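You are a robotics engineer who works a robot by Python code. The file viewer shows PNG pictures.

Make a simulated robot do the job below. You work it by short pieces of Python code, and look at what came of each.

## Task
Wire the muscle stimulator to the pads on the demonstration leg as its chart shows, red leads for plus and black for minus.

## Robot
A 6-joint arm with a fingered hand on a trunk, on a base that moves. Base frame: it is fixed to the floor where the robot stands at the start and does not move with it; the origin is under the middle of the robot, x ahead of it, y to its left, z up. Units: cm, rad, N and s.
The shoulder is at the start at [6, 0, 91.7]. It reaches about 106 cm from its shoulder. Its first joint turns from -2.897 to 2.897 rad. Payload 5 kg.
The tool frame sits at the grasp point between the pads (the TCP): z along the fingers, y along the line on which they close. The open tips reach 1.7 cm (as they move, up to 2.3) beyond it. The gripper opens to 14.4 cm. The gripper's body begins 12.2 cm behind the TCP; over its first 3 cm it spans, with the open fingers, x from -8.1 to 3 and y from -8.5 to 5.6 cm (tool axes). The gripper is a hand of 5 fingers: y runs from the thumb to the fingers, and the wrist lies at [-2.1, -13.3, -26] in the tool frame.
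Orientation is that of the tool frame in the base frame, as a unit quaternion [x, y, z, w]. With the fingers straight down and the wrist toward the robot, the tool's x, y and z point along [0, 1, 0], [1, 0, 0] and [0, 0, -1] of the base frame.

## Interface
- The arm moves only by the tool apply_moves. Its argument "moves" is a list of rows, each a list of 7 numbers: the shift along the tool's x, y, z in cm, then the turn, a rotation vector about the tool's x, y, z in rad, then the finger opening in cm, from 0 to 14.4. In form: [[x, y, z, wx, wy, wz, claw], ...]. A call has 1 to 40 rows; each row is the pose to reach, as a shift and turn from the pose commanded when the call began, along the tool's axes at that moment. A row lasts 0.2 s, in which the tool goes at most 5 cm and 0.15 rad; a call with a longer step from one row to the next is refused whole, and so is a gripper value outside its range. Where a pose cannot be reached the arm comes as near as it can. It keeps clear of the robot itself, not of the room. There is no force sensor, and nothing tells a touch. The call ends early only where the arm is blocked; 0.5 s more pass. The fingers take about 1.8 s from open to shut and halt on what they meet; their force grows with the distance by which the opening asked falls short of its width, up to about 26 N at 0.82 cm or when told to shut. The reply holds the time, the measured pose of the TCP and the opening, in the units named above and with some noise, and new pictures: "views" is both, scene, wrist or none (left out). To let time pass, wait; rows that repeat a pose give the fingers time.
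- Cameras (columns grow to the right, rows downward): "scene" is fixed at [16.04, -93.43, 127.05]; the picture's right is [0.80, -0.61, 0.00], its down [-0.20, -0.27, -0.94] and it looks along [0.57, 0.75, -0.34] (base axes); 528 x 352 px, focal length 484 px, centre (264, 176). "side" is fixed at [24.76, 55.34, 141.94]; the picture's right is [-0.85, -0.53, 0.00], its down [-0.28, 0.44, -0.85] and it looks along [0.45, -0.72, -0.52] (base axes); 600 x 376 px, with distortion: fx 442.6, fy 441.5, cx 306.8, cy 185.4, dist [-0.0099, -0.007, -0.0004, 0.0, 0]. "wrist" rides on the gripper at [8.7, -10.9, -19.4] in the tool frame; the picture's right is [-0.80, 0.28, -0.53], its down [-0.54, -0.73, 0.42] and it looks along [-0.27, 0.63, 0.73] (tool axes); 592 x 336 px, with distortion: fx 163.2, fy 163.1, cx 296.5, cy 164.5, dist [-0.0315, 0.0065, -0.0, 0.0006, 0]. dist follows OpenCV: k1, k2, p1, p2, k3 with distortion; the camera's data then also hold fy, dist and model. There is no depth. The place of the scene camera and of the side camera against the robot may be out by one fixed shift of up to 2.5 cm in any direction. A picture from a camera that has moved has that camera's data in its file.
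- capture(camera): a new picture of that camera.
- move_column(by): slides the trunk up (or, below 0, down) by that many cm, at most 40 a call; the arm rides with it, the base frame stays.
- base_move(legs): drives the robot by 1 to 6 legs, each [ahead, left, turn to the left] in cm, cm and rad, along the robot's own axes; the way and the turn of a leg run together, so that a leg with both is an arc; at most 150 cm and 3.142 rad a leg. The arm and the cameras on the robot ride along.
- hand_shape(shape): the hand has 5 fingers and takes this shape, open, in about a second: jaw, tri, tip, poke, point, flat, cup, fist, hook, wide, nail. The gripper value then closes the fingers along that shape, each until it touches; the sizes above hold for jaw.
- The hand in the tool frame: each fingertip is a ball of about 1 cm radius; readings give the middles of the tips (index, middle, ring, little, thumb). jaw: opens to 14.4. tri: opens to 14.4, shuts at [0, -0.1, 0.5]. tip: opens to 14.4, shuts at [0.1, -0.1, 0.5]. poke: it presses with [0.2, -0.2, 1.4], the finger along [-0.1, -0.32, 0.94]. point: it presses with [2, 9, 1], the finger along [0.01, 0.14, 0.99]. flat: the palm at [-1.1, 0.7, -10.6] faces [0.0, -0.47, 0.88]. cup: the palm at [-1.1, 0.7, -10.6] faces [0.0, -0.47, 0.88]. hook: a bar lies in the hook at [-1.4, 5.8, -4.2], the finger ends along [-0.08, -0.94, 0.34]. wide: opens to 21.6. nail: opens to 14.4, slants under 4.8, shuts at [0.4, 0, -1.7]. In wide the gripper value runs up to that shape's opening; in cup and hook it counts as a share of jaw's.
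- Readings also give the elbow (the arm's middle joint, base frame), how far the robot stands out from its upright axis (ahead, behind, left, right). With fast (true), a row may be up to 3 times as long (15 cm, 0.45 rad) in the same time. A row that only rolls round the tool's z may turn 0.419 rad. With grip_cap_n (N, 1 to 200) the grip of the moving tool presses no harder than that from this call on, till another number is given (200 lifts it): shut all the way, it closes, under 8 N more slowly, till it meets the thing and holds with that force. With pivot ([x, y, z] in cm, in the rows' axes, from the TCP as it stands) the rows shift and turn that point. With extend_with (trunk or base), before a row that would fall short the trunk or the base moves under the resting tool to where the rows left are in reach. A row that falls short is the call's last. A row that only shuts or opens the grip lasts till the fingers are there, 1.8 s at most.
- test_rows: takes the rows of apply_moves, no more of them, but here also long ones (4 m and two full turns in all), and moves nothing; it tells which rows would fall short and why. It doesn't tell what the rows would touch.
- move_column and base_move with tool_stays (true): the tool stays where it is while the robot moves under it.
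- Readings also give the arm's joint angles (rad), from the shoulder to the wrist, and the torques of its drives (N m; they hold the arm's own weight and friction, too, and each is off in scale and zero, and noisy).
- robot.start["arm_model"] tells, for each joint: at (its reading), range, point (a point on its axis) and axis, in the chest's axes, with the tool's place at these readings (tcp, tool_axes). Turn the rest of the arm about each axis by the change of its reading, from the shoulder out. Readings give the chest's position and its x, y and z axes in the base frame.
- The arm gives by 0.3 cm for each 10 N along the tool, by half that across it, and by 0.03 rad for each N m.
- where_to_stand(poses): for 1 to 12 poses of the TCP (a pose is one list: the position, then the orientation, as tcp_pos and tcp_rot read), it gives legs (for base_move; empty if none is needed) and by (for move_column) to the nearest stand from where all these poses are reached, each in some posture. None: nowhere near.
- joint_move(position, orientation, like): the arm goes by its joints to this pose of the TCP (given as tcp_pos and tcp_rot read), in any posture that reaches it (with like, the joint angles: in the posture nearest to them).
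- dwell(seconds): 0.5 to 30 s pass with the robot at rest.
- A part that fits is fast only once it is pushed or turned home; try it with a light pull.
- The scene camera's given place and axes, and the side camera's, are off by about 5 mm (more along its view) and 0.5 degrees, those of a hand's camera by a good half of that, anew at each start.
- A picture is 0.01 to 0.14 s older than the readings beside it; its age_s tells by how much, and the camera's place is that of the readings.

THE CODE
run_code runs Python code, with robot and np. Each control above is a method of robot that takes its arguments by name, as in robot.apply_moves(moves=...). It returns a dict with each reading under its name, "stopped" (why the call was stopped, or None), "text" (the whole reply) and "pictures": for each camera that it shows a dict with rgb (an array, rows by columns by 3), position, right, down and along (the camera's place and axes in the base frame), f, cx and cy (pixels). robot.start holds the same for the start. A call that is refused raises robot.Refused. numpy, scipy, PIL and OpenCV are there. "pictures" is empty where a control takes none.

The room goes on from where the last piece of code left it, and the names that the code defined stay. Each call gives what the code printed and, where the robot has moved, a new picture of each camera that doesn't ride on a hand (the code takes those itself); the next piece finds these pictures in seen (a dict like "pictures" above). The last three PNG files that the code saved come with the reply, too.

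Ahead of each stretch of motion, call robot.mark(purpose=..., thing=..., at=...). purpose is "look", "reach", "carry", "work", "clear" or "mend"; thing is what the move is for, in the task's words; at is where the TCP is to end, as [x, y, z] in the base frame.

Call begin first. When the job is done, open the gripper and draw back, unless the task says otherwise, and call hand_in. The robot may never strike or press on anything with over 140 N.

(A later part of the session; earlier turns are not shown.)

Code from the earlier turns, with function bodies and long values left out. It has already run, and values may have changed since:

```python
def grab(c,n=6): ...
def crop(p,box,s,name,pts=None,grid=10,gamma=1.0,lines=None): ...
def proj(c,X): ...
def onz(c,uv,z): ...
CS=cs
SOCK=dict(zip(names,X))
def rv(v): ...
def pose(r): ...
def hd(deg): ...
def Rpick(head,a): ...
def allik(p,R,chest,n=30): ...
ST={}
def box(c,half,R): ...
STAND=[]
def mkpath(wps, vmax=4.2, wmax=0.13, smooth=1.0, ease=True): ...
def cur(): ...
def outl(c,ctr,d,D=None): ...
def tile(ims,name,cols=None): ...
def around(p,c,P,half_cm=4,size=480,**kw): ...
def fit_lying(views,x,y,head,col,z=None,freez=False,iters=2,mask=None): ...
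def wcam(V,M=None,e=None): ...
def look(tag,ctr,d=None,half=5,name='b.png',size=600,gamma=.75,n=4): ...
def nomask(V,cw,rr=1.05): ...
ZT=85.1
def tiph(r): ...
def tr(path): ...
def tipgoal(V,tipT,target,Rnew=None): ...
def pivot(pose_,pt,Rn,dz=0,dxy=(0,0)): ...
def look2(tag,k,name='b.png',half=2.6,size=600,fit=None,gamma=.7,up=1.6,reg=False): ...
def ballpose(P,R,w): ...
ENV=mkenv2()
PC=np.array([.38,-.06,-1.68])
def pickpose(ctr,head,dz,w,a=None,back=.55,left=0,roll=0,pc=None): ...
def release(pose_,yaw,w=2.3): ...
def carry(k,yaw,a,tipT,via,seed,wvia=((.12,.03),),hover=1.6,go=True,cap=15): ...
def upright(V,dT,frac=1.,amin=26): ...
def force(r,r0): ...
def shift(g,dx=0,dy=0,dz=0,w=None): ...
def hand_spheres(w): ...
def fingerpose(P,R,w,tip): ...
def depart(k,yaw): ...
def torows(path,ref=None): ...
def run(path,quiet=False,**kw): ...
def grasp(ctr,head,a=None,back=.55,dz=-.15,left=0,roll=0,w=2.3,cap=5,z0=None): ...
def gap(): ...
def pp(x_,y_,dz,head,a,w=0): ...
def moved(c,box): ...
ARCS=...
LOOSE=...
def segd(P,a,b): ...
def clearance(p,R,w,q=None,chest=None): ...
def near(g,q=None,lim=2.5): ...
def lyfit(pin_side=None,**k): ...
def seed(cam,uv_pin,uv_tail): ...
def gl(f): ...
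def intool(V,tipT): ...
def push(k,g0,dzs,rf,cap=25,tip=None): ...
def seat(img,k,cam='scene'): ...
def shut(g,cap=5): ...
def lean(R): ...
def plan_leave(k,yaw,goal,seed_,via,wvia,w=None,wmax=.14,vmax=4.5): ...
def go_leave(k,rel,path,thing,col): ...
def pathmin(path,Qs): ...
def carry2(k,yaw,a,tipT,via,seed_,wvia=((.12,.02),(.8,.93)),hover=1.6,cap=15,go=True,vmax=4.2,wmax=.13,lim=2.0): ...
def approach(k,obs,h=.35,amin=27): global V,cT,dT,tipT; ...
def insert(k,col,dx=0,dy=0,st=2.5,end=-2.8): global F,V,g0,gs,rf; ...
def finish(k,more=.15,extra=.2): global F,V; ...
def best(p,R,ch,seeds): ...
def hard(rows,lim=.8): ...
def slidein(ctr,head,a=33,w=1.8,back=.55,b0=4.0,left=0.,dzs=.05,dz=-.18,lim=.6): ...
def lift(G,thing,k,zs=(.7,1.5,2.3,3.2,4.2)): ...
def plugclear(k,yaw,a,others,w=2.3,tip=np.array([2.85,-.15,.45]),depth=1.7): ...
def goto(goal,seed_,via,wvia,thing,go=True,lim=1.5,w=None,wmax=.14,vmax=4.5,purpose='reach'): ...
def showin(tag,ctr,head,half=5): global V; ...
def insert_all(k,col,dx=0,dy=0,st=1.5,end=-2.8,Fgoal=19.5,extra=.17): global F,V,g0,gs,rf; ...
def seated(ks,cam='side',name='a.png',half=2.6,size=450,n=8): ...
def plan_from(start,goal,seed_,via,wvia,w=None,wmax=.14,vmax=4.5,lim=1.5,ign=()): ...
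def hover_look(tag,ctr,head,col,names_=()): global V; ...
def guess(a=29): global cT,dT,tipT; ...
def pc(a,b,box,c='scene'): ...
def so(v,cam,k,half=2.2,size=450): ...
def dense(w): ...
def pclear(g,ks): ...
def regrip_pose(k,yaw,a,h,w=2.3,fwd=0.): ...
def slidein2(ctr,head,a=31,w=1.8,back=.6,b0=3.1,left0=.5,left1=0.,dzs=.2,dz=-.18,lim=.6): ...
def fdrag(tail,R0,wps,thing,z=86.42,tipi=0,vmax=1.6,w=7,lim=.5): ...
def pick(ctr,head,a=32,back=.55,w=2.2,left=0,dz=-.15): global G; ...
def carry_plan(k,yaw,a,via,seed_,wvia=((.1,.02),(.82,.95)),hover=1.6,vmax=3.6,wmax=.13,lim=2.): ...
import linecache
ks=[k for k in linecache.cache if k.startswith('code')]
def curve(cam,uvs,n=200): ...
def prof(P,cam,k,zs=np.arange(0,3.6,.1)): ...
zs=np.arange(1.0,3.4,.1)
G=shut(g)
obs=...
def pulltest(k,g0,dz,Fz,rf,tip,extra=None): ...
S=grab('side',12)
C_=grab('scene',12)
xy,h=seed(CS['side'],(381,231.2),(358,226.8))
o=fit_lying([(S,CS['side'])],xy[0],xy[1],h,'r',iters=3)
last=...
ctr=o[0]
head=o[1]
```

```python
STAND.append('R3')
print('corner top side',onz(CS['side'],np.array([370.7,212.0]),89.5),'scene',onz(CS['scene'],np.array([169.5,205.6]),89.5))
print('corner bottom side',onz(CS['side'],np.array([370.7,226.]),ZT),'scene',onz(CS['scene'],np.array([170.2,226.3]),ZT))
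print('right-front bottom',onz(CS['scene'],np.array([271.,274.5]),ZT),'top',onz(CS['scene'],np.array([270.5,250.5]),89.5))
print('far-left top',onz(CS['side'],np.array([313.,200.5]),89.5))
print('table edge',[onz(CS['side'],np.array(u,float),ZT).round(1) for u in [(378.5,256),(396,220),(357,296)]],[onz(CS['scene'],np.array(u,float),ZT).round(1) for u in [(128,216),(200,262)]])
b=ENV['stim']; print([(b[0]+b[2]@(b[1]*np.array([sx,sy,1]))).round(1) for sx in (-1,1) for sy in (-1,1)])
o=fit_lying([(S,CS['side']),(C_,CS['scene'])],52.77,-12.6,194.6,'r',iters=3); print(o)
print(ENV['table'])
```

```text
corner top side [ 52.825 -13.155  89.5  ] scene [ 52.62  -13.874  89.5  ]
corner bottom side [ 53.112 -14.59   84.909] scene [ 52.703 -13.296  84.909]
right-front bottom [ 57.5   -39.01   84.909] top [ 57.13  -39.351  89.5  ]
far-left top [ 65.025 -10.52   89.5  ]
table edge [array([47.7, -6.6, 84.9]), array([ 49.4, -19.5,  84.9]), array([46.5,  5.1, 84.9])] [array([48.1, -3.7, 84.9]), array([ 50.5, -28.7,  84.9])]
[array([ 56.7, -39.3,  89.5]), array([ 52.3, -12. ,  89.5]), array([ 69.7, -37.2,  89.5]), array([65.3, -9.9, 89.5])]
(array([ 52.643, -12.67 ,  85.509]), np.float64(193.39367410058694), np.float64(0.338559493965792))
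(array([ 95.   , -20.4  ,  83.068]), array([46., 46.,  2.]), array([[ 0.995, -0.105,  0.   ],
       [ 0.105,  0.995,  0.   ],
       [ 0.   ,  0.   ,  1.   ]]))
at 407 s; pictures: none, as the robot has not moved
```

```python
A_c=np.array([52.8,-13.45]); u=hd(9.1)[:2]; v=hd(99.1)[:2]
ENV['stim']=box([*(A_c+6.3*u-13.05*v),87.16],[6.35,13.15,2.35],ENV['stim'][2])
for uv in [(357,226.8),(350,226.3),(345,225.6),(340,224.5),(335,223.2),(330,221.5),(322,219),(313,215)]:
    print(uv,[(((onz(CS['side'],np.array(uv,float),z)[:2]-A_c)@np.c_[u,v]).round(1).tolist()) for z in (85.05,86,87)])
LOOSE['RD2']=([52.7,-12.68,85.5],194)
for w in (2.3,4.8,7):
    S_,rad=hand_spheres(w); print(w,S_[[0,6,7,8,9,10,11]].round(1).tolist())
S_,rad=hand_spheres(7); TH7=S_[6]
P=np.r_[A_c+5.8*u+1.3*v,86.3]
sv=dict(ARCS); 
for h in (240,255,270,285):
  for a in (15,25,32):
    g=fingerpose(P,Rpick(h,a),7,TH7); qs=allik(g[0],g[1],ST['chest'],12)
    print(h,a,near(g,None,1.5),[np.round(q,2).tolist() for q in qs])
```

```text
(357, 226.8) [[2.7, 0.4], [2.3, 1.7], [2.0, 2.9]]
(350, 226.3) [[4.1, 0.8], [3.7, 2.1], [3.4, 3.3]]
(345, 225.6) [[5.1, 1.0], [4.8, 2.2], [4.4, 3.5]]
(340, 224.5) [[6.2, 1.1], [5.9, 2.3], [5.4, 3.6]]
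(335, 223.2) [[7.4, 1.0], [7.0, 2.3], [6.5, 3.5]]
(330, 221.5) [[8.6, 0.9], [8.2, 2.1], [7.7, 3.4]]
(322, 219) [[10.5, 0.7], [10.0, 1.9], [9.6, 3.2]]
(313, 215) [[12.9, 0.1], [12.4, 1.3], [11.8, 2.6]]
2.3 [[0.4, 2.2, -1.6], [0.3, -2.2, -1.8], [0.3, -3.8, -2.6], [0.3, -5.4, -3.4], [0.3, -5.7, -6.0], [0.3, -5.6, -8.0], [0.3, -5.3, -10.5]]
4.8 [[0.0, 3.5, 0.5], [0.0, -3.6, 0.4], [0.0, -4.1, -1.0], [0.0, -4.3, -2.3], [0.0, -4.7, -4.8], [0.0, -5.1, -7.3], [0.3, -5.3, -10.5]]
7 [[0.0, 4.6, 0.5], [0.0, -4.6, 0.4], [0.0, -5.1, -1.0], [0.0, -5.2, -2.3], [0.0, -5.2, -4.8], [0.0, -5.3, -7.3], [0.3, -5.3, -10.5]]
240 15 {'stim': (0.0, 8), 'arcR1': (1.4, 10)} [[-0.57, 0.62, 0.0, 1.76, 0.01, 1.58, -2.67], [-0.57, 0.62, 0.0, 1.76, -2.2, -1.58, 1.4]]
240 25 {'stim': (0.2, 6), 'arctangle': (1.0, 13), 'arcR1': (1.1, 10)} [[-0.61, 0.73, 0.0, 1.62, -0.13, 1.76, -2.6], [-0.61, 0.73, 0.0, 1.62, -2.18, -1.76, 1.63]]
240 32 {'stim': (0.2, 6), 'arctangle': (0.9, 13), 'arcR1': (0.9, 10)} [[-0.63, 0.82, 0.0, 1.51, -0.22, 1.9, -2.57], [-0.63, 0.82, 0.0, 1.51, -2.14, -1.9, 1.79]]
255 15 {'stim': (0.2, 6)} [[-0.63, 0.63, 0.0, 1.74, -0.15, 1.67, -2.84], [-0.63, 0.63, 0.0, 1.74, -2.29, -1.67, 1.31]]
255 25 {'stim': (0.2, 6)} [[-0.68, 0.74, 0.0, 1.61, -2.27, -1.83, 1.54], [-0.68, 0.74, 0.0, 1.61, -0.28, 1.83, -2.76]]
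255 32 {'stim': (0.2, 6)} [[-0.7, 0.82, 0.0, 1.51, -2.24, -1.96, 1.7], [-0.7, 0.82, 0.0, 1.51, -0.38, 1.96, -2.72]]
270 15 {'stim': (0.2, 6), 'RD2': (1.2, 0)} [[-0.69, 0.63, 0.0, 1.74, -0.3, 1.72, -3.0], [-0.69, 0.63, 0.0, 1.74, -2.39, -1.72, 1.19]]
270 25 {'stim': (0.2, 6), 'RD2': (1.2, 0)} [[-0.75, 0.73, 0.0, 1.63, -2.39, -1.86, 1.41], [-0.75, 0.73, 0.0, 1.63, -0.43, 1.86, -2.91]]
270 32 {'stim': (0.2, 6), 'RD2': (1.2, 0)} [[-0.78, 0.8, 0.0, 1.55, -2.37, -1.97, 1.57], [-0.78, 0.8, 0.0, 1.55, -0.52, 1.97, -2.86]]
285 15 {'stim': (0.2, 6), 'RD2': (0.4, 0)} [[-0.75, 0.62, 0.0, 1.77, -0.43, 1.74, 3.13], [-0.75, 0.62, 0.0, 1.77, -2.51, -1.74, 1.06]]
285 25 {'stim': (0.2, 6), 'RD2': (0.4, 0)} [[-0.81, 0.7, 0.0, 1.68, -2.53, -1.84, 1.27], [-0.81, 0.7, 0.0, 1.68, -0.55, 1.84, -3.04]]
285 32 {'stim': (0.2, 6), 'RD2': (0.4, 0)} [[-0.85, 0.76, 0.0, 1.62, -0.64, 1.93, -2.98], [-0.85, 0.76, 0.0, 1.62, -2.53, -1.93, 1.42]]
at 407 s; pictures: none, as the robot has not moved
```

```python
ARCS['R3']=[(63.1,-26.4,93),(64,-26.4,95),(68,-28,94),(69,-38,90)]
ARCS['tangle']=[(63,-2,88),(65,-6,92),(66,-11,93),(72,-8,95)]
Rd=Rpick(255,25); TH7=np.array([0,-4.6,.4])
goal=fingerpose(np.r_[A_c+5.8*u+1.8*v,91.3],Rd,7,TH7)
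n=ST['neutral']; rel=[n]+release(n,86)[:3]+[(n[0]-1.6*hd(86)+[0,0,1.6],n[1],2.3)]
print([near(g_,None,1.2) for g_ in rel])
path=plan_from(rel[-1],goal,[-0.68,0.74,0,1.61,-2.27,-1.83,1.54],[(.14,(62,-31,99)),(.4,(59,-24,104)),(.7,(55.5,-12,102)),(.88,(54,-9.5,97))],((.14,.02),(.86,.97)),w=[(.3,2.3),(.7,7)],ign=('arcB1','arcR5','arcR4','arcR3','arcH'),lim=1.0)
if path and tr(rel+path):
    r=go_leave('R3',rel,path,'cord of the red lead from socket 1','red')
    V=look('RD2 hover',np.array([56,-11.5,86]),half=8)
    crop(V['wrist'],(200,110,360,270),6,'a.png',gamma=.8,grid=20)
```

```text
[{'stim': (0.5, 0), 'plugR3': (-0.4, 0), 'arcB1': (-0.3, 8), 'arcR4': (0.6, 15), 'arcR5': (0.4, 23), 'arcH': (0.8, 27), 'arcR3': (-1.0, 9)}, {'stim': (0.5, 0), 'plugR3': (0.6, 0), 'arcB1': (-0.7, 7), 'arcR4': (0.6, 15), 'arcR5': (0.4, 23), 'arcH': (0.8, 27), 'arcR3': (-1.0, 9)}, {'stim': (0.5, 0), 'plugR3': (0.6, 0), 'arcB1': (-0.7, 7), 'arcR4': (0.6, 15), 'arcR5': (0.4, 23), 'arcH': (0.8, 27), 'arcR3': (-1.0, 9)}, {'stim': (0.8, 0), 'plugR4': (1.0, 18), 'plugR3': (0.9, 0), 'arcB1': (-0.3, 7), 'arcR4': (0.4, 18), 'arcR5': (1.0, 23), 'arcR3': (-0.5, 9)}, {'plugR4': (0.8, 6), 'arcB1': (1.0, 7), 'arcR4': (0.7, 18), 'arcR5': (0.2, 6), 'arcR3': (-1.1, 8)}]
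rows 14 margin [2.18 1.4  0.6  0.65 0.8  1.38] q6 [-2.06 -1.95] qend [-0.68  0.66  0.    1.6  -2.21 -1.95  1.63]
  near: {'stim': (1.4, 6, 13), 'plugR4': (0.88, 6, 0), 'plugR3': (2.48, 6, 0), 'arcR1': (2.52, 8, 13), 'arcB1': (2.98, 6, 0), 'arcR4': (-0.47, 6, 0), 'arcR5': (-0.88, 6, 0), 'arcR3': (1.05, 8, 0)}
BAD {'plugR4': np.float64(0.9)}
at 407 s; pictures: none, as the robot has not moved
```

```python
rel=[n]+release(n,86)[:2]+[(n[0]-.5*hd(86)+[0,0,.6],n[1],2.3),(n[0]-.9*hd(86)+[0,0,2.2],n[1],2.3)]
path=plan_from(rel[-1],goal,[-0.68,0.74,0,1.61,-2.27,-1.83,1.54],[(.14,(62.3,-29.5,99.5)),(.4,(59,-25,104.5)),(.7,(55.5,-12,102.5)),(.88,(54,-9.5,97))],((.14,.02),(.86,.97)),w=[(.3,2.3),(.7,7)],ign=('arcB1','arcR5','arcR4','arcR3','arcH'),lim=1.0,vmax=3.6)
if path and tr(rel+path):
    r=go_leave('R3',rel,path,'cord of the red lead from socket 1','red')
    V=look('RD2 hover',np.array([56,-11.5,86]),half=8)
    crop(V['wrist'],(200,110,360,270),6,'a.png',gamma=.8,grid=20)
```

```text
rows 15 margin [2.18 1.4  0.6  0.65 0.8  1.38] q6 [-2.06 -1.95] qend [-0.68  0.66  0.    1.6  -2.21 -1.95  1.63]
  near: {'stim': (1.4, 6, 14), 'plugR4': (1.73, 6, 0), 'plugR3': (1.93, 0, 0), 'arcR1': (2.52, 8, 14), 'arcB1': (3.08, 6, 0), 'arcR4': (-0.58, 6, 0), 'arcR5': (-0.52, 6, 0), 'arcR3': (0.36, 6, 0)}
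every row is in reach
gap 4.58
t 413.2 tcp [53.71, -9.35, 91.44] err [-0.13  0.05 -0.22] open 7.07 q [-0.69, 0.66, 0.0, 1.59, -2.22, -1.95, 1.63] tau2 -31.2 tips [-0.03, 4.5, 0.37] [-0.09, -4.58, 0.25]
at 413 s; pictures: scene, side, b.png, a.png
```

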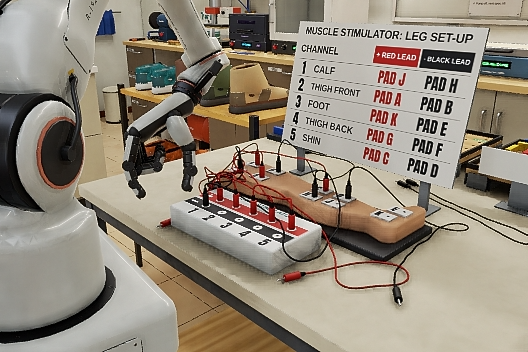

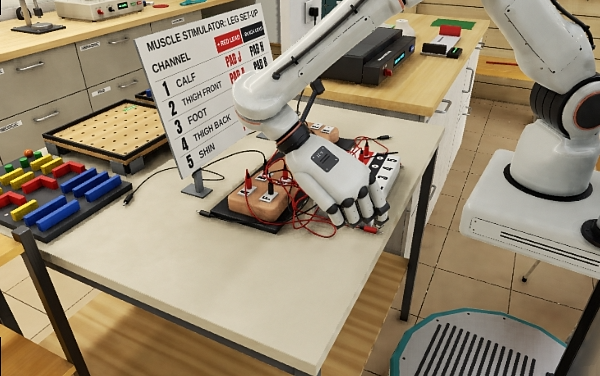

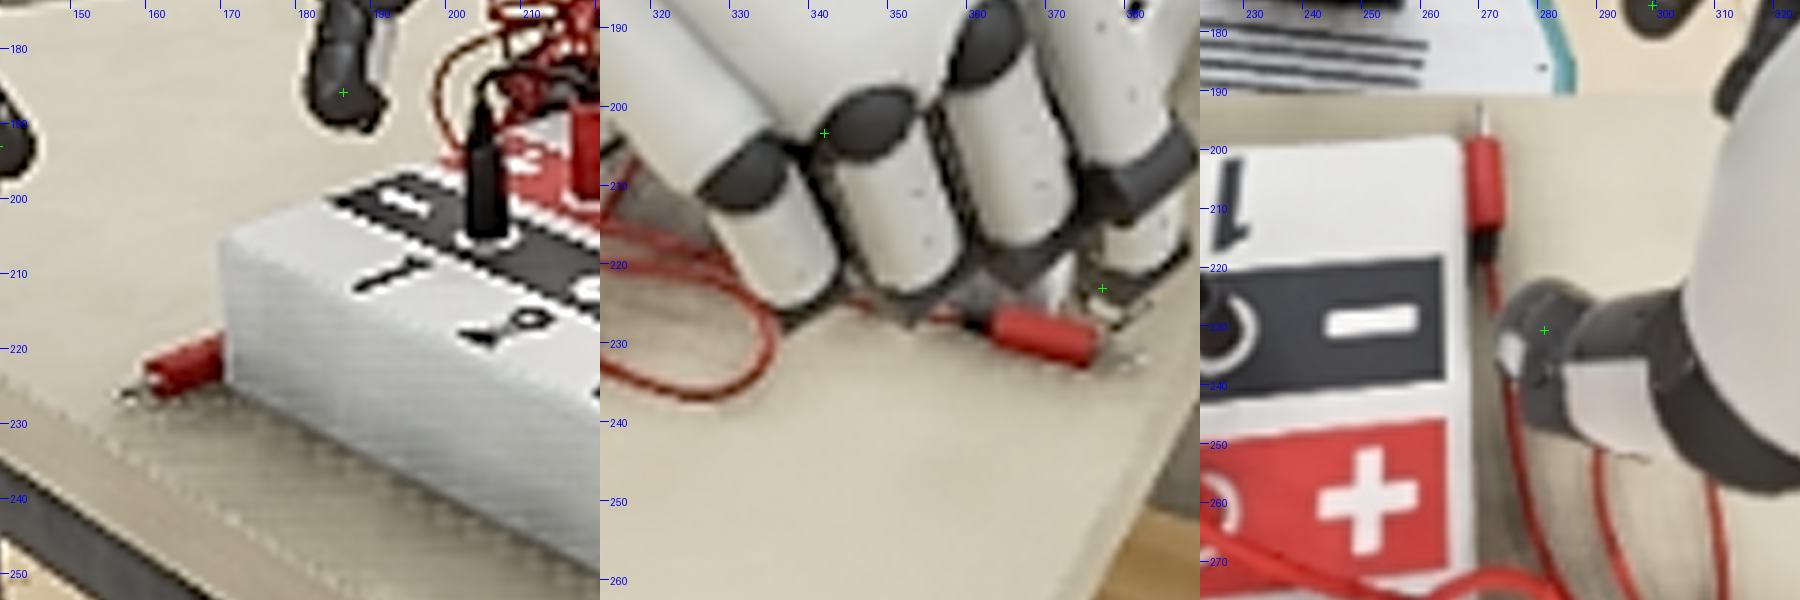

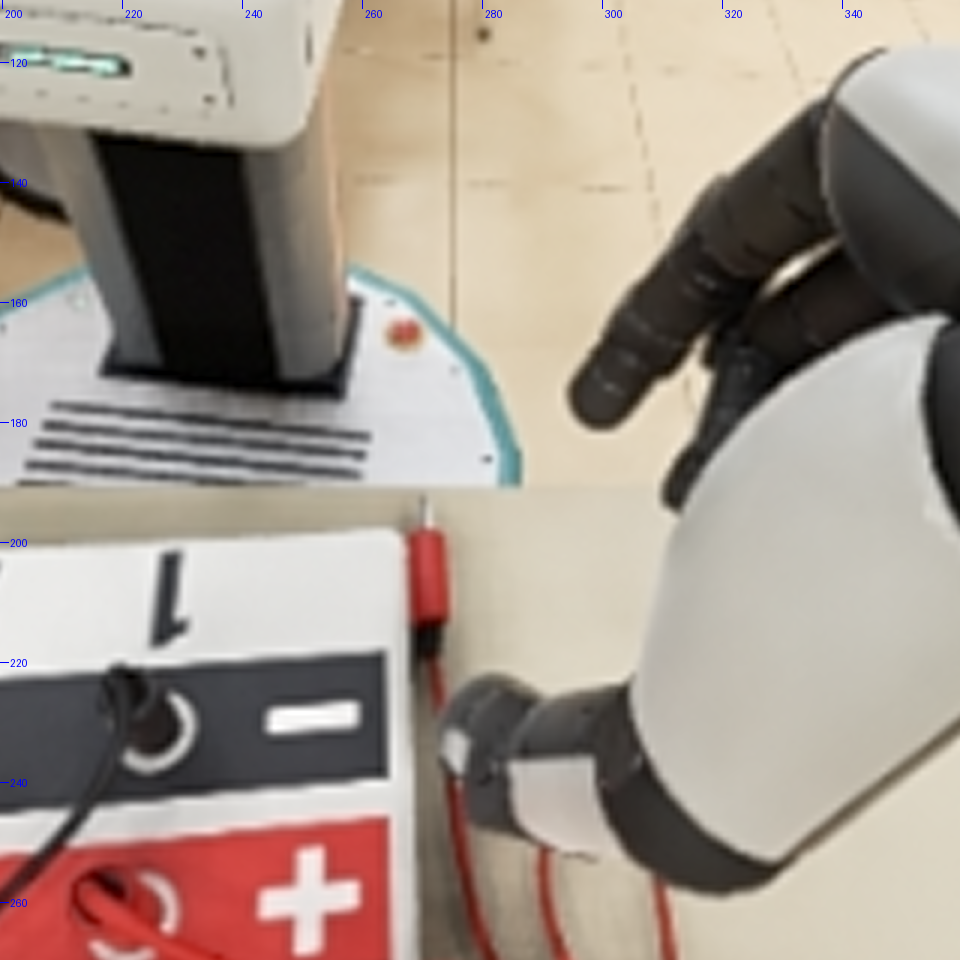

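```python
cw=wcam(V); UV=np.c_[u,v]
print('wall top',[((onz(cw,np.array(x,float),89.45)[:2]-A_c)@UV).round(2).tolist() for x in [(267.3,205),(268.2,240),(269.2,268)]])
print('plug',[((onz(cw,np.array(x,float),85.5)[:2]-A_c)@UV).round(2).tolist() for x in [(270.3,192.5),(271,205.5),(271.3,218)]],((np.array([52.7,-12.68])-A_c)@UV).round(2))
cs=curve(None,[(357,226.8),(350,226.3),(345,225.6),(340,224.5),(335,223.2),(330,221.5),(322,219),(313,215)])
for x in [(272,222),(274.6,238),(276.2,250),(278,260),(281,268)]:
    zz=np.linspace(85,89,81); P=np.array([onz(cw,np.array(x,float),z) for z in zz]); d=np.array([np.linalg.norm(cs-proj(CS['side'],p),axis=1).min() for p in P]); i=d.argmin(); print(x,((P[i,:2]-A_c)@UV).round(2),P[i,2].round(2),d[i].round(2))
ft=np.array(ST['r']['fingertips'])[[0,4]]@ST['R'].T+ST['p']; print(((ft[:,:2]-A_c)@UV).round(2),ft[:,2])
```

```text
wall top [[1.36, 0.41], [6.26, 0.39], [9.43, 0.41]]
plug [[-2.81, 1.05], [-0.27, 1.08], [1.94, 1.04]] [0.02 0.78]
(272, 222) [2.63 1.13] 85.55 0.07
(274.6, 238) [5.1  1.42] 85.35 0.08
(276.2, 250) [6.84 1.56] 85.45 0.09
(278, 260) [8.22 1.73] 85.7 0.08
(281, 268) [9.29 2.05] 86.05 0.08
[[-2.62  5.61]
 [ 5.72  2.03]] [91.08  91.189]
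at 413 s; pictures: none, as the robot has not moved
```

```python
pts=[proj(cw,np.r_[A_c+uu*u+1.55*v,z]) for uu in (7,8,9,10,11) for z in (86,)]
crop(V['wrist'],(200,190,380,335),6,'a.png',gamma=.8,grid=10,pts=pts)
print(np.round(pts,1), cw['position'] if 'position' in cw else cw.keys())
crop(V['scene'],(160,140,300,240),7,'b.png',gamma=.8,grid=10)
```

```text
[[276.3 250.4]
 [276.8 258.1]
 [277.2 266.1]
 [277.7 274.5]
 [278.2 283.4]] dict_keys(['C', 'R', 'fx', 'fy', 'cx', 'cy', 'dist'])
at 413 s; pictures: a.png, b.png
```

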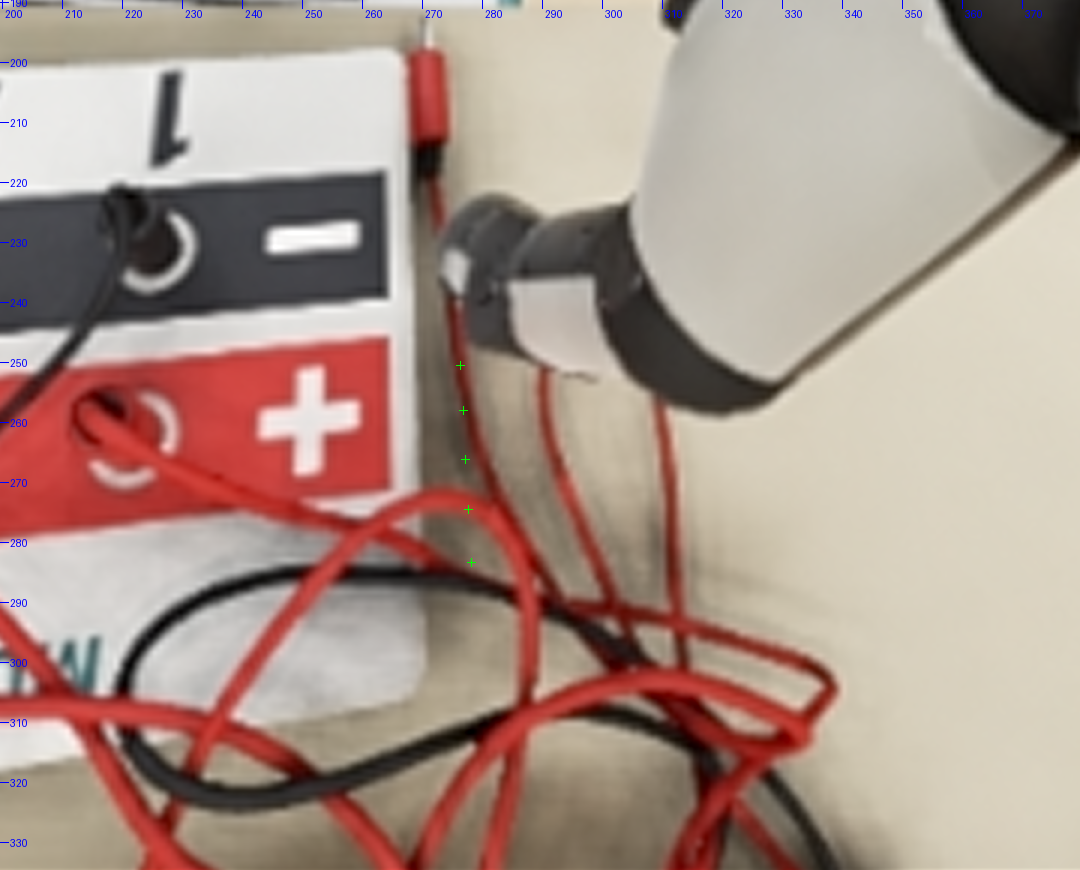

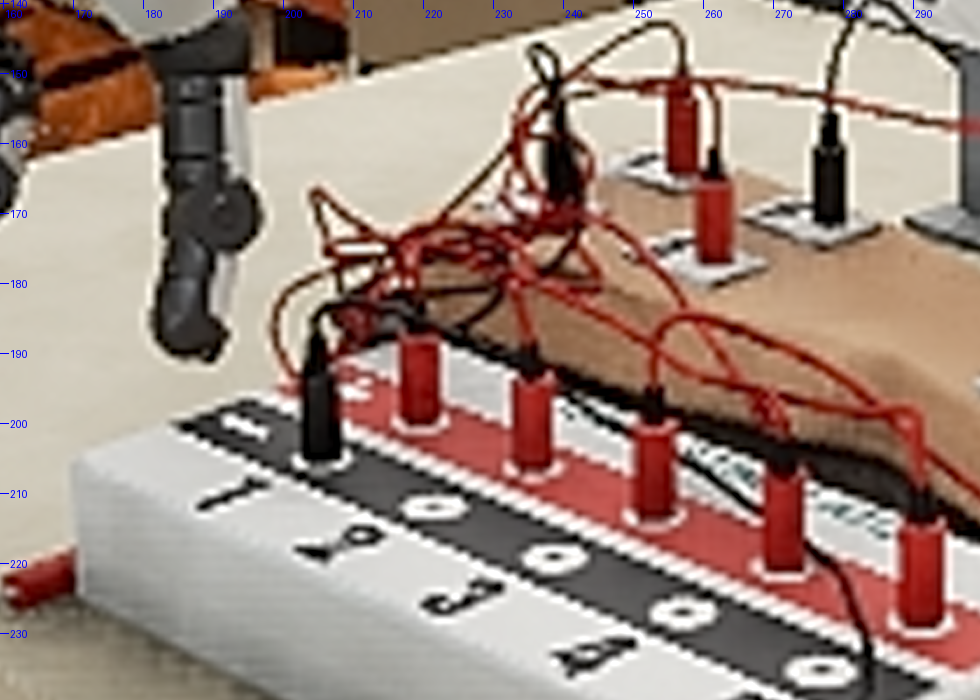

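```python
T=np.array(ST['r']['fingertips'][4]); off=(ST['p']-ST['cp'])*.6; off[2]=0; rf=ST['r']
def RR(h,a,ro=0): return rv(hd(h)*np.radians(ro))@Rpick(h,a)
for ro in (3,-3): print(ro,(RR(255,25,ro)@np.array([0,9,0]))[2])
RO=-3 if (RR(255,25,-3)@np.array([0,9,0]))[2]>0 else 3
def TP(uu,vv,z,h=255,a=25,ro=None): return fingerpose(np.r_[A_c+uu*u+vv*v,z]-off,RR(h,a,RO if ro is None else ro),7,T)
down=[TP(6.1,1.9,89.8,ro=RO/2),TP(6.9,1.7,88.4),TP(7.9,1.6,87.5),TP(8.1,1.6,86.85),TP(8.1,1.6,86.42)]
print([near(g_,None,.6) for g_ in down])
robot.mark(purpose='work',thing='red plug swept out from the stimulator',at=TP(2.4,10,86.4,185,25)[0].tolist())
r=run(down); print(tiph(r),force(r,rf).round(1))
V=look('RD2 thumb down',np.array([58,-11.5,86]),half=8)
```

```text
3 -0.47102360618649425
-3 0.4710236061864945
[{'stim': (0.6, 6)}, {'stim': (0.3, 6)}, {'stim': (0.2, 6), 'arcR1': (0.2, 10)}, {'stim': (0.2, 6), 'arcR1': (-0.3, 10)}, {'stim': (0.2, 6), 'arcR1': (-0.5, 10)}]
t 414.7 tcp [56.18, -9.45, 87.0] err [-0.05 -0.03  0.08] open 7.07 q [-0.65, 0.81, 0.0, 1.49, -2.21, -1.96, 1.58] tau2 -31.9 tips [-0.03, 4.5, 0.37] [-0.11, -4.46, 0.3]
[86.856 86.481] [ 0.5 -0.6  0.7]
at 415 s; pictures: scene, side, b.png
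```

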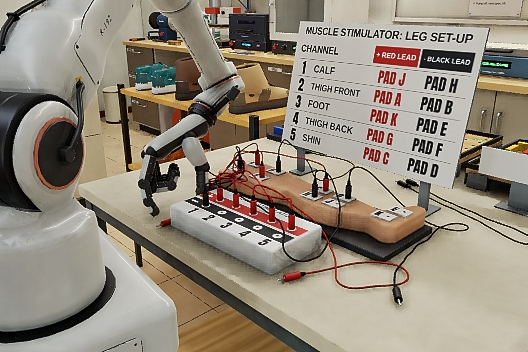

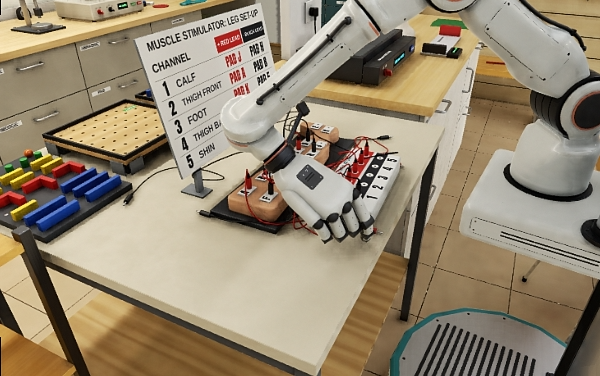

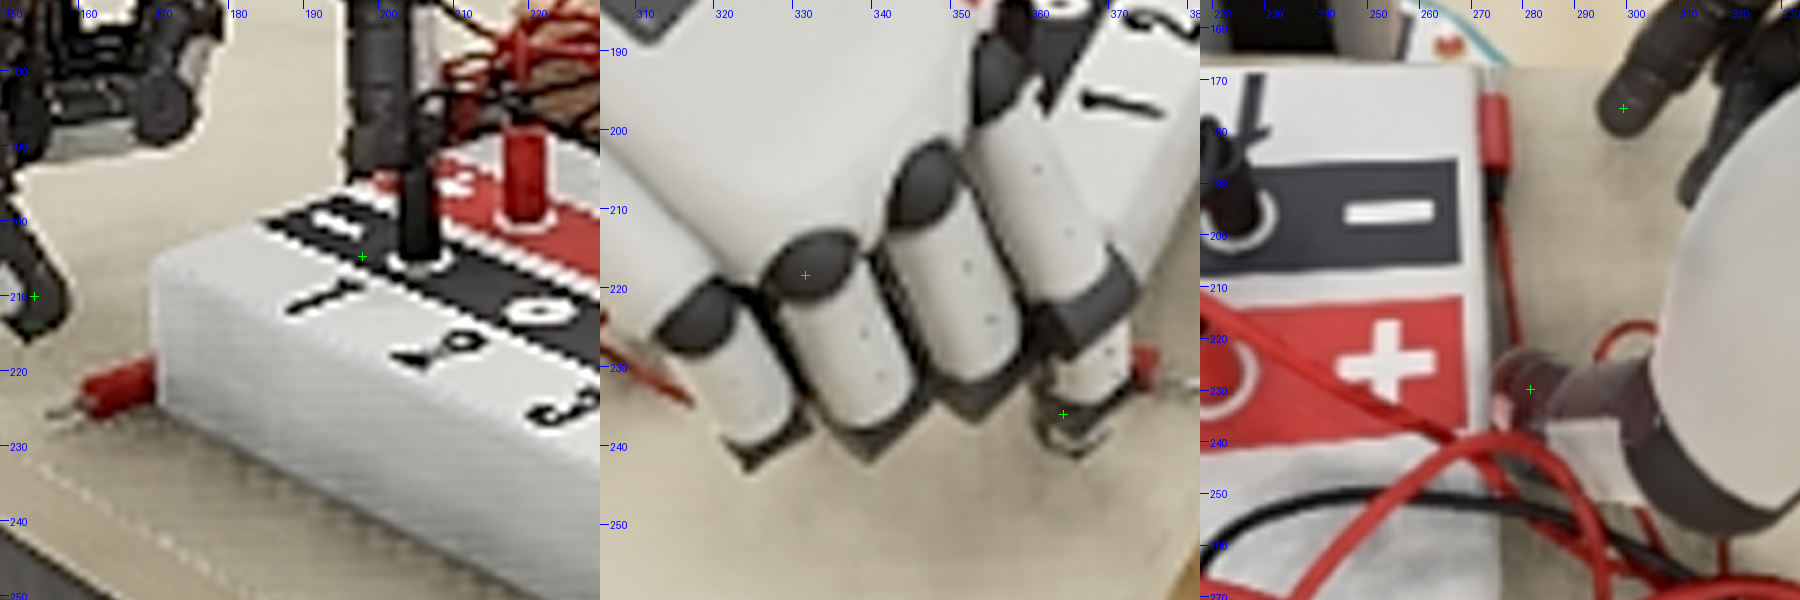

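```python
z=86.27
way=mkpath([cur(),TP(8.1,1.65,z),TP(7.8,2.9,z),TP(6.0,4.4,z,250),TP(4.2,5.8,z,240)],vmax=1.5)
print(hard(way,.1)); r=run(way); print(tiph(r),force(r,rf).round(1))
V=look('RD2 sweep1',np.array([55,-9,86]),half=9)
```

```text
True
t 416.6 tcp [52.16, -4.88, 86.69] err [-0.01 -0.09 -0.08] open 7.01 q [-0.67, 0.76, 0.0, 1.57, -2.1, -1.78, 1.67] tau2 -30.4 tips [-0.03, 4.5, 0.37] [-0.23, -3.9, 0.05]
[86.541 86.375] [ 1.6 -2.2  1.5]
at 417 s; pictures: scene, side, b.png
```

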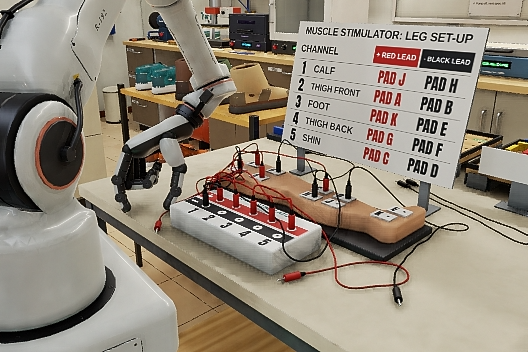

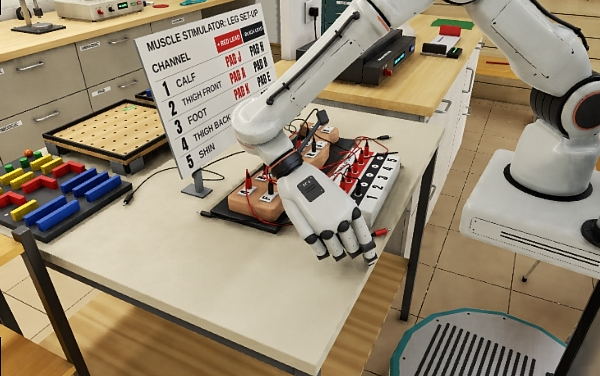

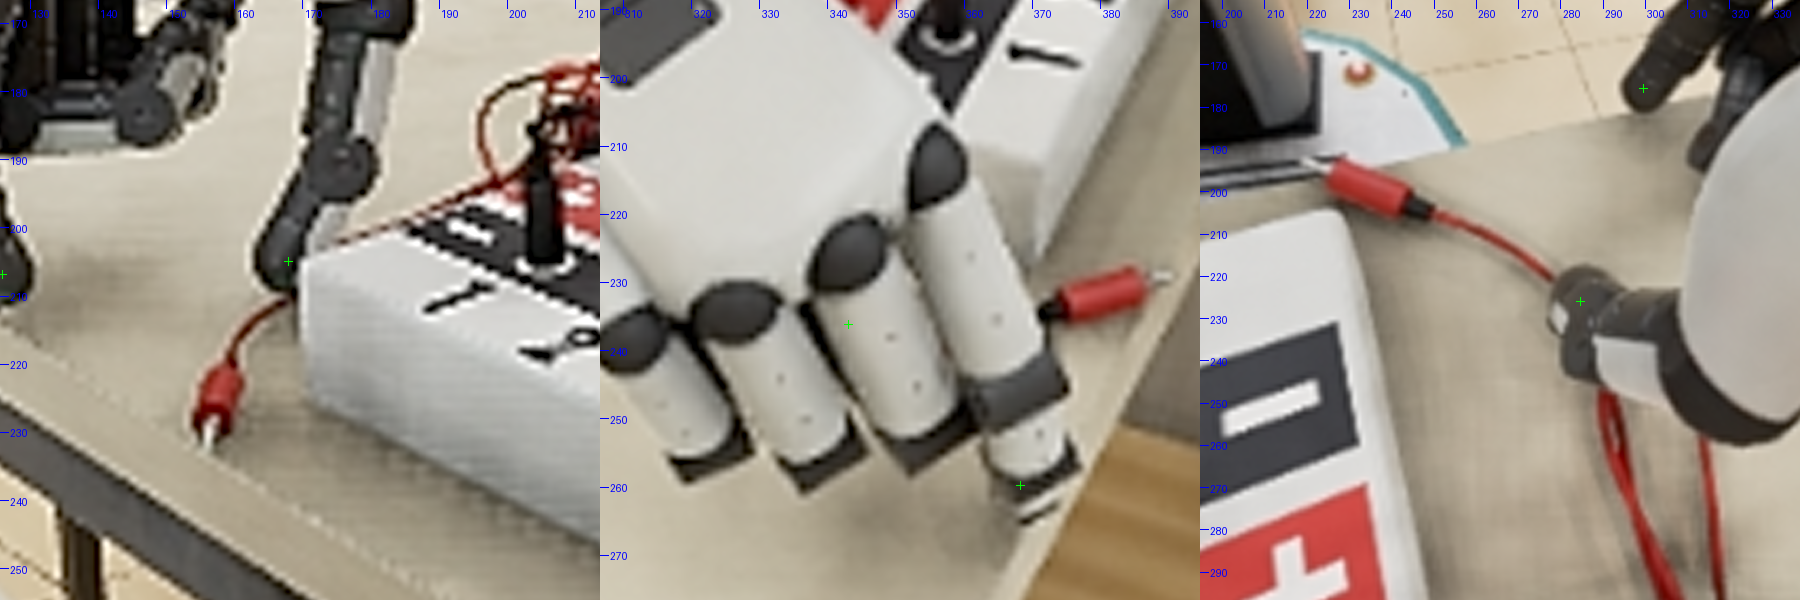

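```python
way=mkpath([cur(),TP(4.4,9,z,240),TP(5.6,13,z,240),TP(6.4,15.5,z,240)],vmax=1.8)
print(hard(way,.5)); r=run(way); print(tiph(r),force(r,rf).round(1))
V=look('RD2 sweep2',np.array([53,-3,86]),half=9)
```

```text
True
t 418.8 tcp [52.7, 5.09, 86.72] err [-0.11 -0.05 -0.05] open 7.01 q [-0.78, 0.94, 0.0, 1.25, -1.98, -1.9, 1.88] tau2 -35.0 tips [-0.03, 4.5, 0.37] [-0.12, -4.05, 0.05]
[86.559 86.456] [-1.8 -4.8 -1.8]
at 419 s; pictures: scene, side, b.png
```

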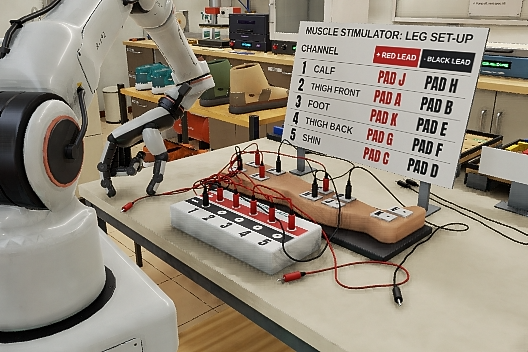

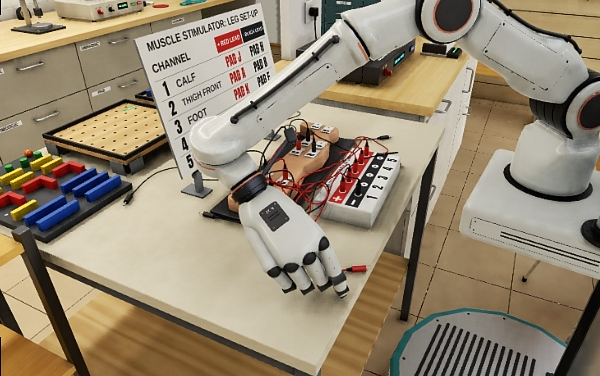

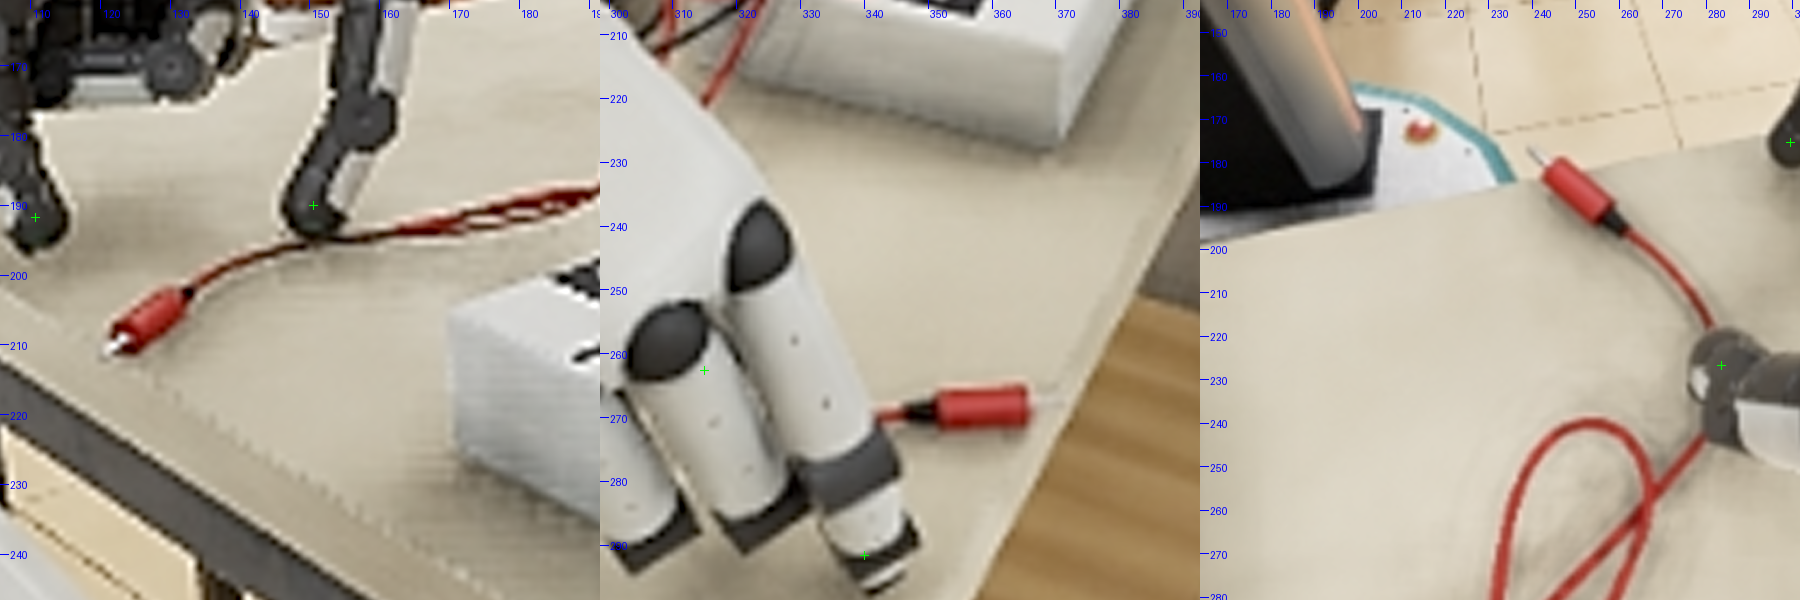

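```python
way=mkpath([cur(),TP(12.2,16.0,z-.04,236)],vmax=1.6)
print(hard(way,.5),near(way[-1],ST['q'])); r=run(way); print(tiph(r),force(r,rf).round(1))
V=look('RD2 sweep3',np.array([56,0,86]),half=9)
```

```text
True {}
t 420.5 tcp [58.5, 6.75, 86.87] err [-0.13 -0.07  0.14] open 7.01 q [-0.72, 1.09, 0.0, 0.96, -1.88, -2.07, 2.05] tau2 -37.0 tips [-0.03, 4.5, 0.37] [-0.21, -3.91, 0.01]
[86.719 86.601] [-4.4 -4.6 -2.5]
at 420 s; pictures: scene, side, b.png
```

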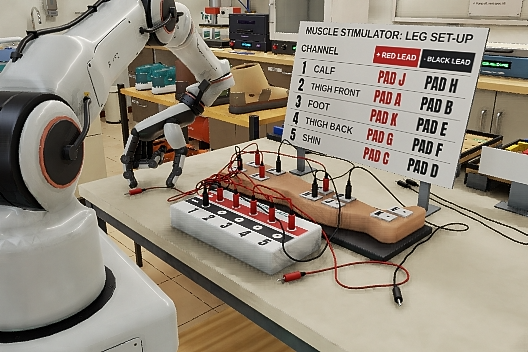

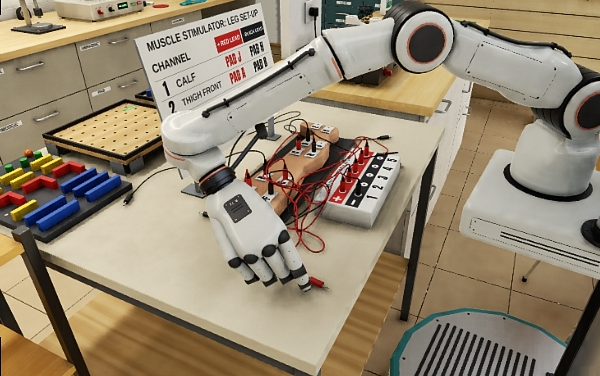

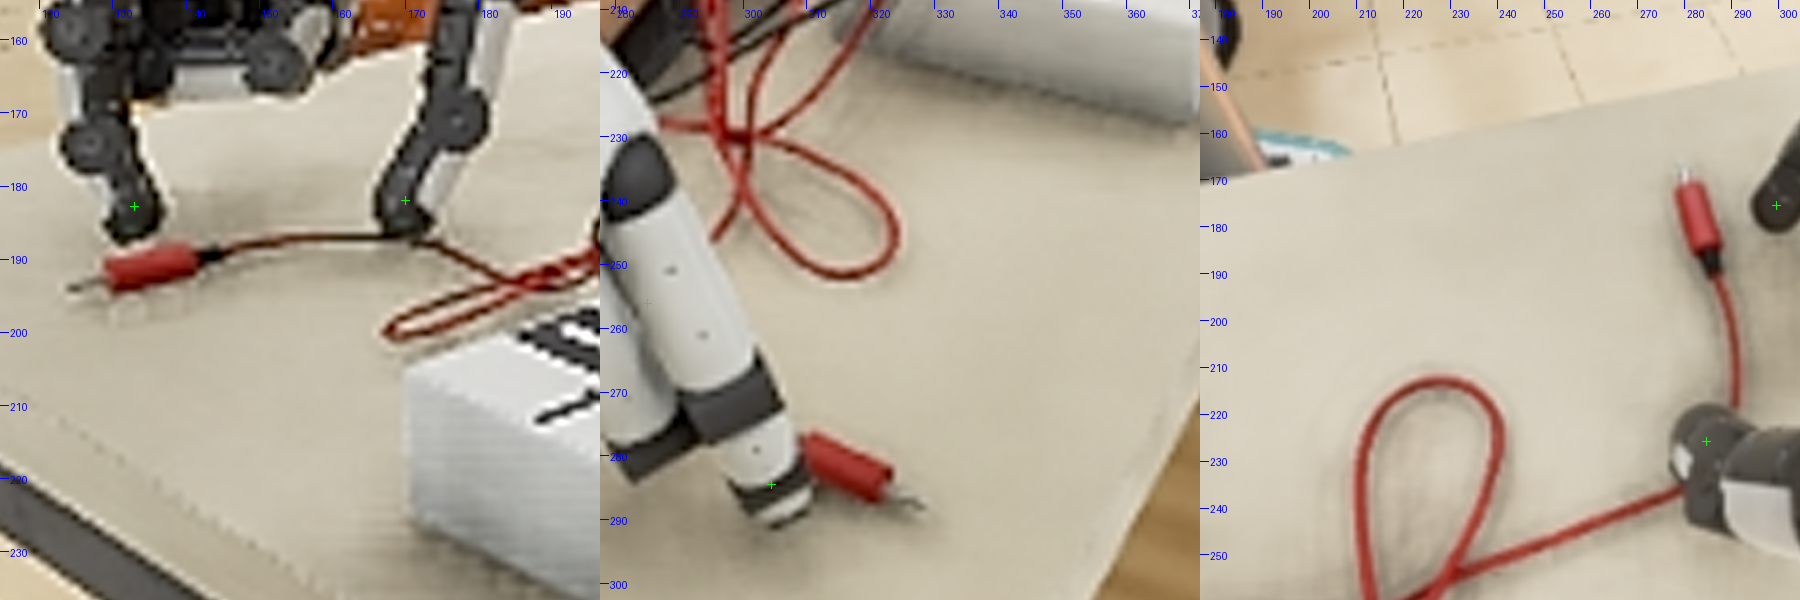

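```python
xy,h=seed(CS['scene'],(124,194),(145,189.3)); print(xy,h)
o=fit_lying([(V['scene'],CS['scene']),(V['wrist'],wcam(V))],xy[0],xy[1],h,'r',iters=3); print(o); ctr,head=o[0],o[1]; LOOSE['RD2']=(ctr,head)
goal=pickpose(ctr,head,2.6,2.2,a=31); print([np.round(q,2).tolist() for q in allik(goal[0],goal[1],ST['chest'],12)])
c0=cur(); rows=[shift(c0,dz=.6),shift(c0,dz=1.8)]
path=plan_from(rows[-1],goal,[-.7,.8,0,1.6,-1.5,-1.2,1.8],[(.3,(58,7,92.5)),(.7,(55.5,6.5,91.5))],((.1,.02),(.9,.97)),w=[(.3,6),(.8,2.2)],ign=('arctangle','arcA','arcF','RD2'))
if path and tr(rows+path):
    robot.mark(purpose='reach',thing='free red plug of socket 1',at=goal[0].tolist())
    r=run(rows+path,grip_cap_n=12); hover_look('RD2 hover2',ctr,head,'r')
```

```text
[54.064  6.742] 179.29066873527498
(array([54.093,  6.721, 85.509]), np.float64(179.69195149691058), np.float64(0.15193158148782074))
[[-0.6, 0.67, 0.0, 1.76, -1.78, -1.2, 1.98], [-0.6, 0.67, 0.0, 1.76, 0.7, 1.2, -1.82]]
rows 10 margin [2.15 1.03 0.8  1.01 0.81 0.94] q6 [-2.06 -1.2 ] qend [-0.6   0.67  0.    1.76 -1.78 -1.2   1.98]
  near: {'table': (2.64, 6, 0), 'RD2': (2.34, 0, 9)}
every row is in reach
t 423.4 tcp [54.04, 6.73, 87.14] err [-0.06 -0.05 -0.13] open 2.28 q [-0.61, 0.66, 0.0, 1.77, -1.79, -1.19, 1.98] tau2 -32.5 tips [0.39, 2.02, -1.61] [0.27, -2.35, -1.8]
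wrist fit (array([55.222,  5.886, 85.509]), np.float64(103.00205061619442), np.float64(0.4177701127438576))
at 423 s; pictures: scene, side, b.png
```

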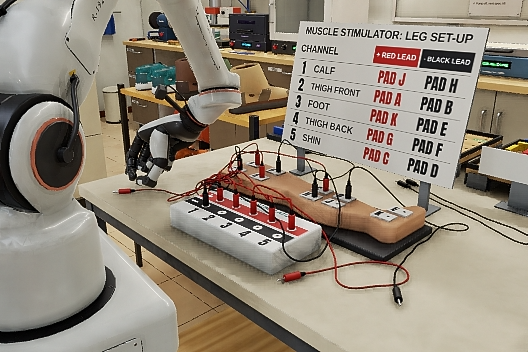

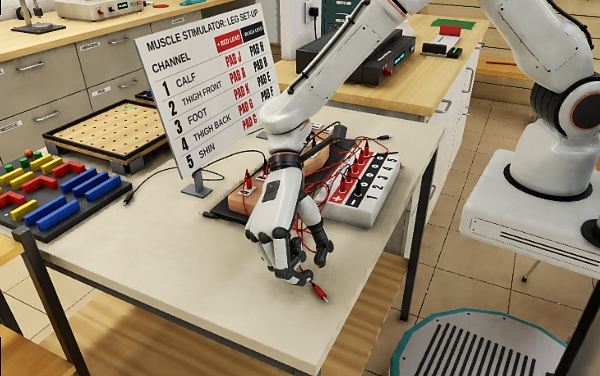

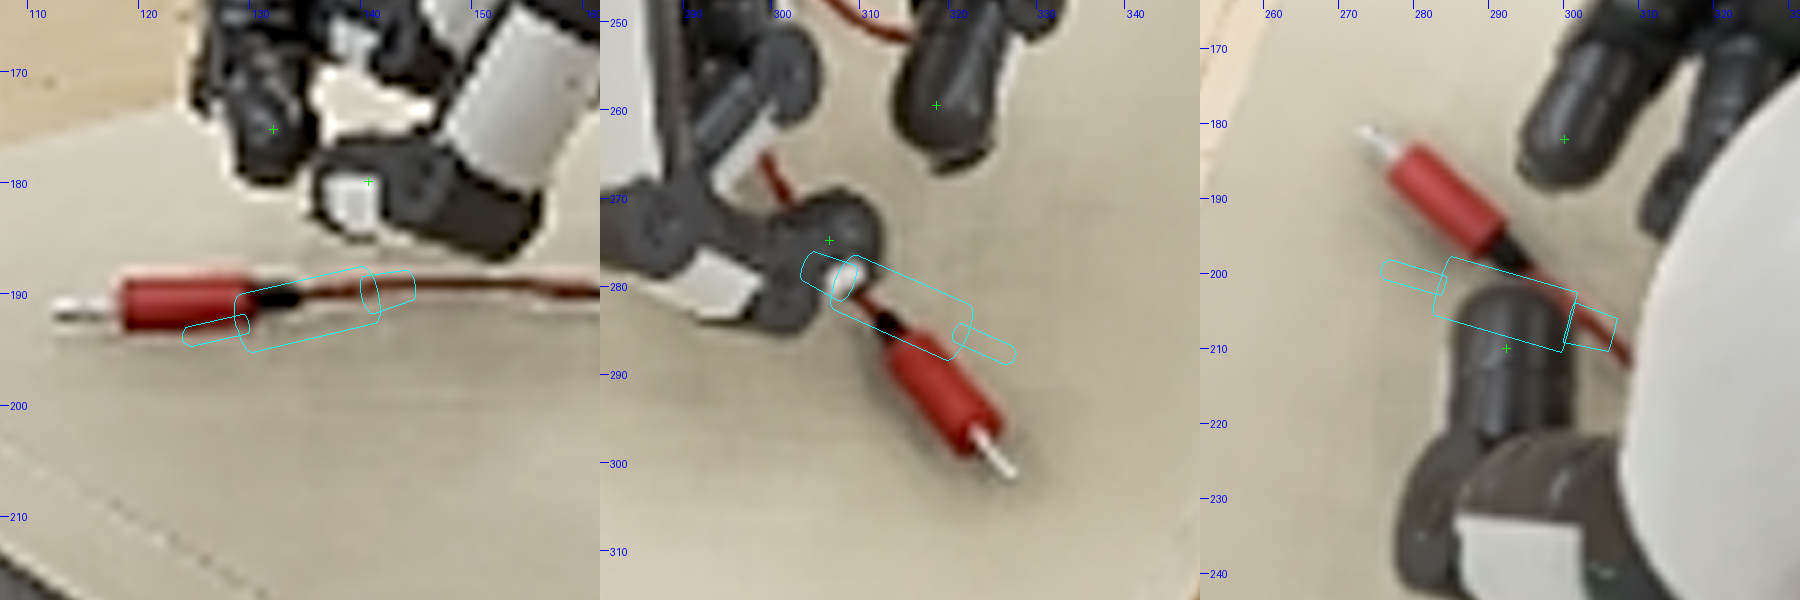

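```python
xy,h=seed(CS['side'],(327.5,301.3),(312,283.5)); cw=wcam(V)
o=fit_lying([(V['scene'],CS['scene']),(V['side'],CS['side'])],xy[0],xy[1],h,'r',iters=3); print(o)
o2=fit_lying([(V['wrist'],cw)],o[0][0],o[0][1],o[1],'r',iters=3,mask=nomask(V,cw)); print(o2)
ctr=(o[0]+o2[0])/2; head=(o[1]+o2[1])/2+3
if np.linalg.norm(o[0]-o2[0])<.5:
    robot.mark(purpose='reach',thing='free red plug of socket 1',at=pickpose(ctr,head,-.15,2.2,a=31)[0].tolist())
    ok=pick(ctr,head,a=31,back=.7); print(ok)
    if ok: lift(G,'red plug to pad J','J')
    V=look('RD2 lifted',ST['p']+ST['R']@PC,half=9)
```

```text
(array([52.246,  8.327, 85.509]), np.float64(153.5328045579788), np.float64(0.14586061125712418))
(array([52.338,  8.523, 85.509]), np.float64(151.64893236754511), np.float64(0.13443266882992272))
down [86.094 86.416] F [1.5 0.1 7. ]
shut [86.115 86.245] F [2.6 0.2 5.9] gap 3.24 [ 0.46  1.5  -1.56] [ 0.39 -1.74 -1.75] 1.14
False
at 427 s; pictures: scene, side, b.png
```

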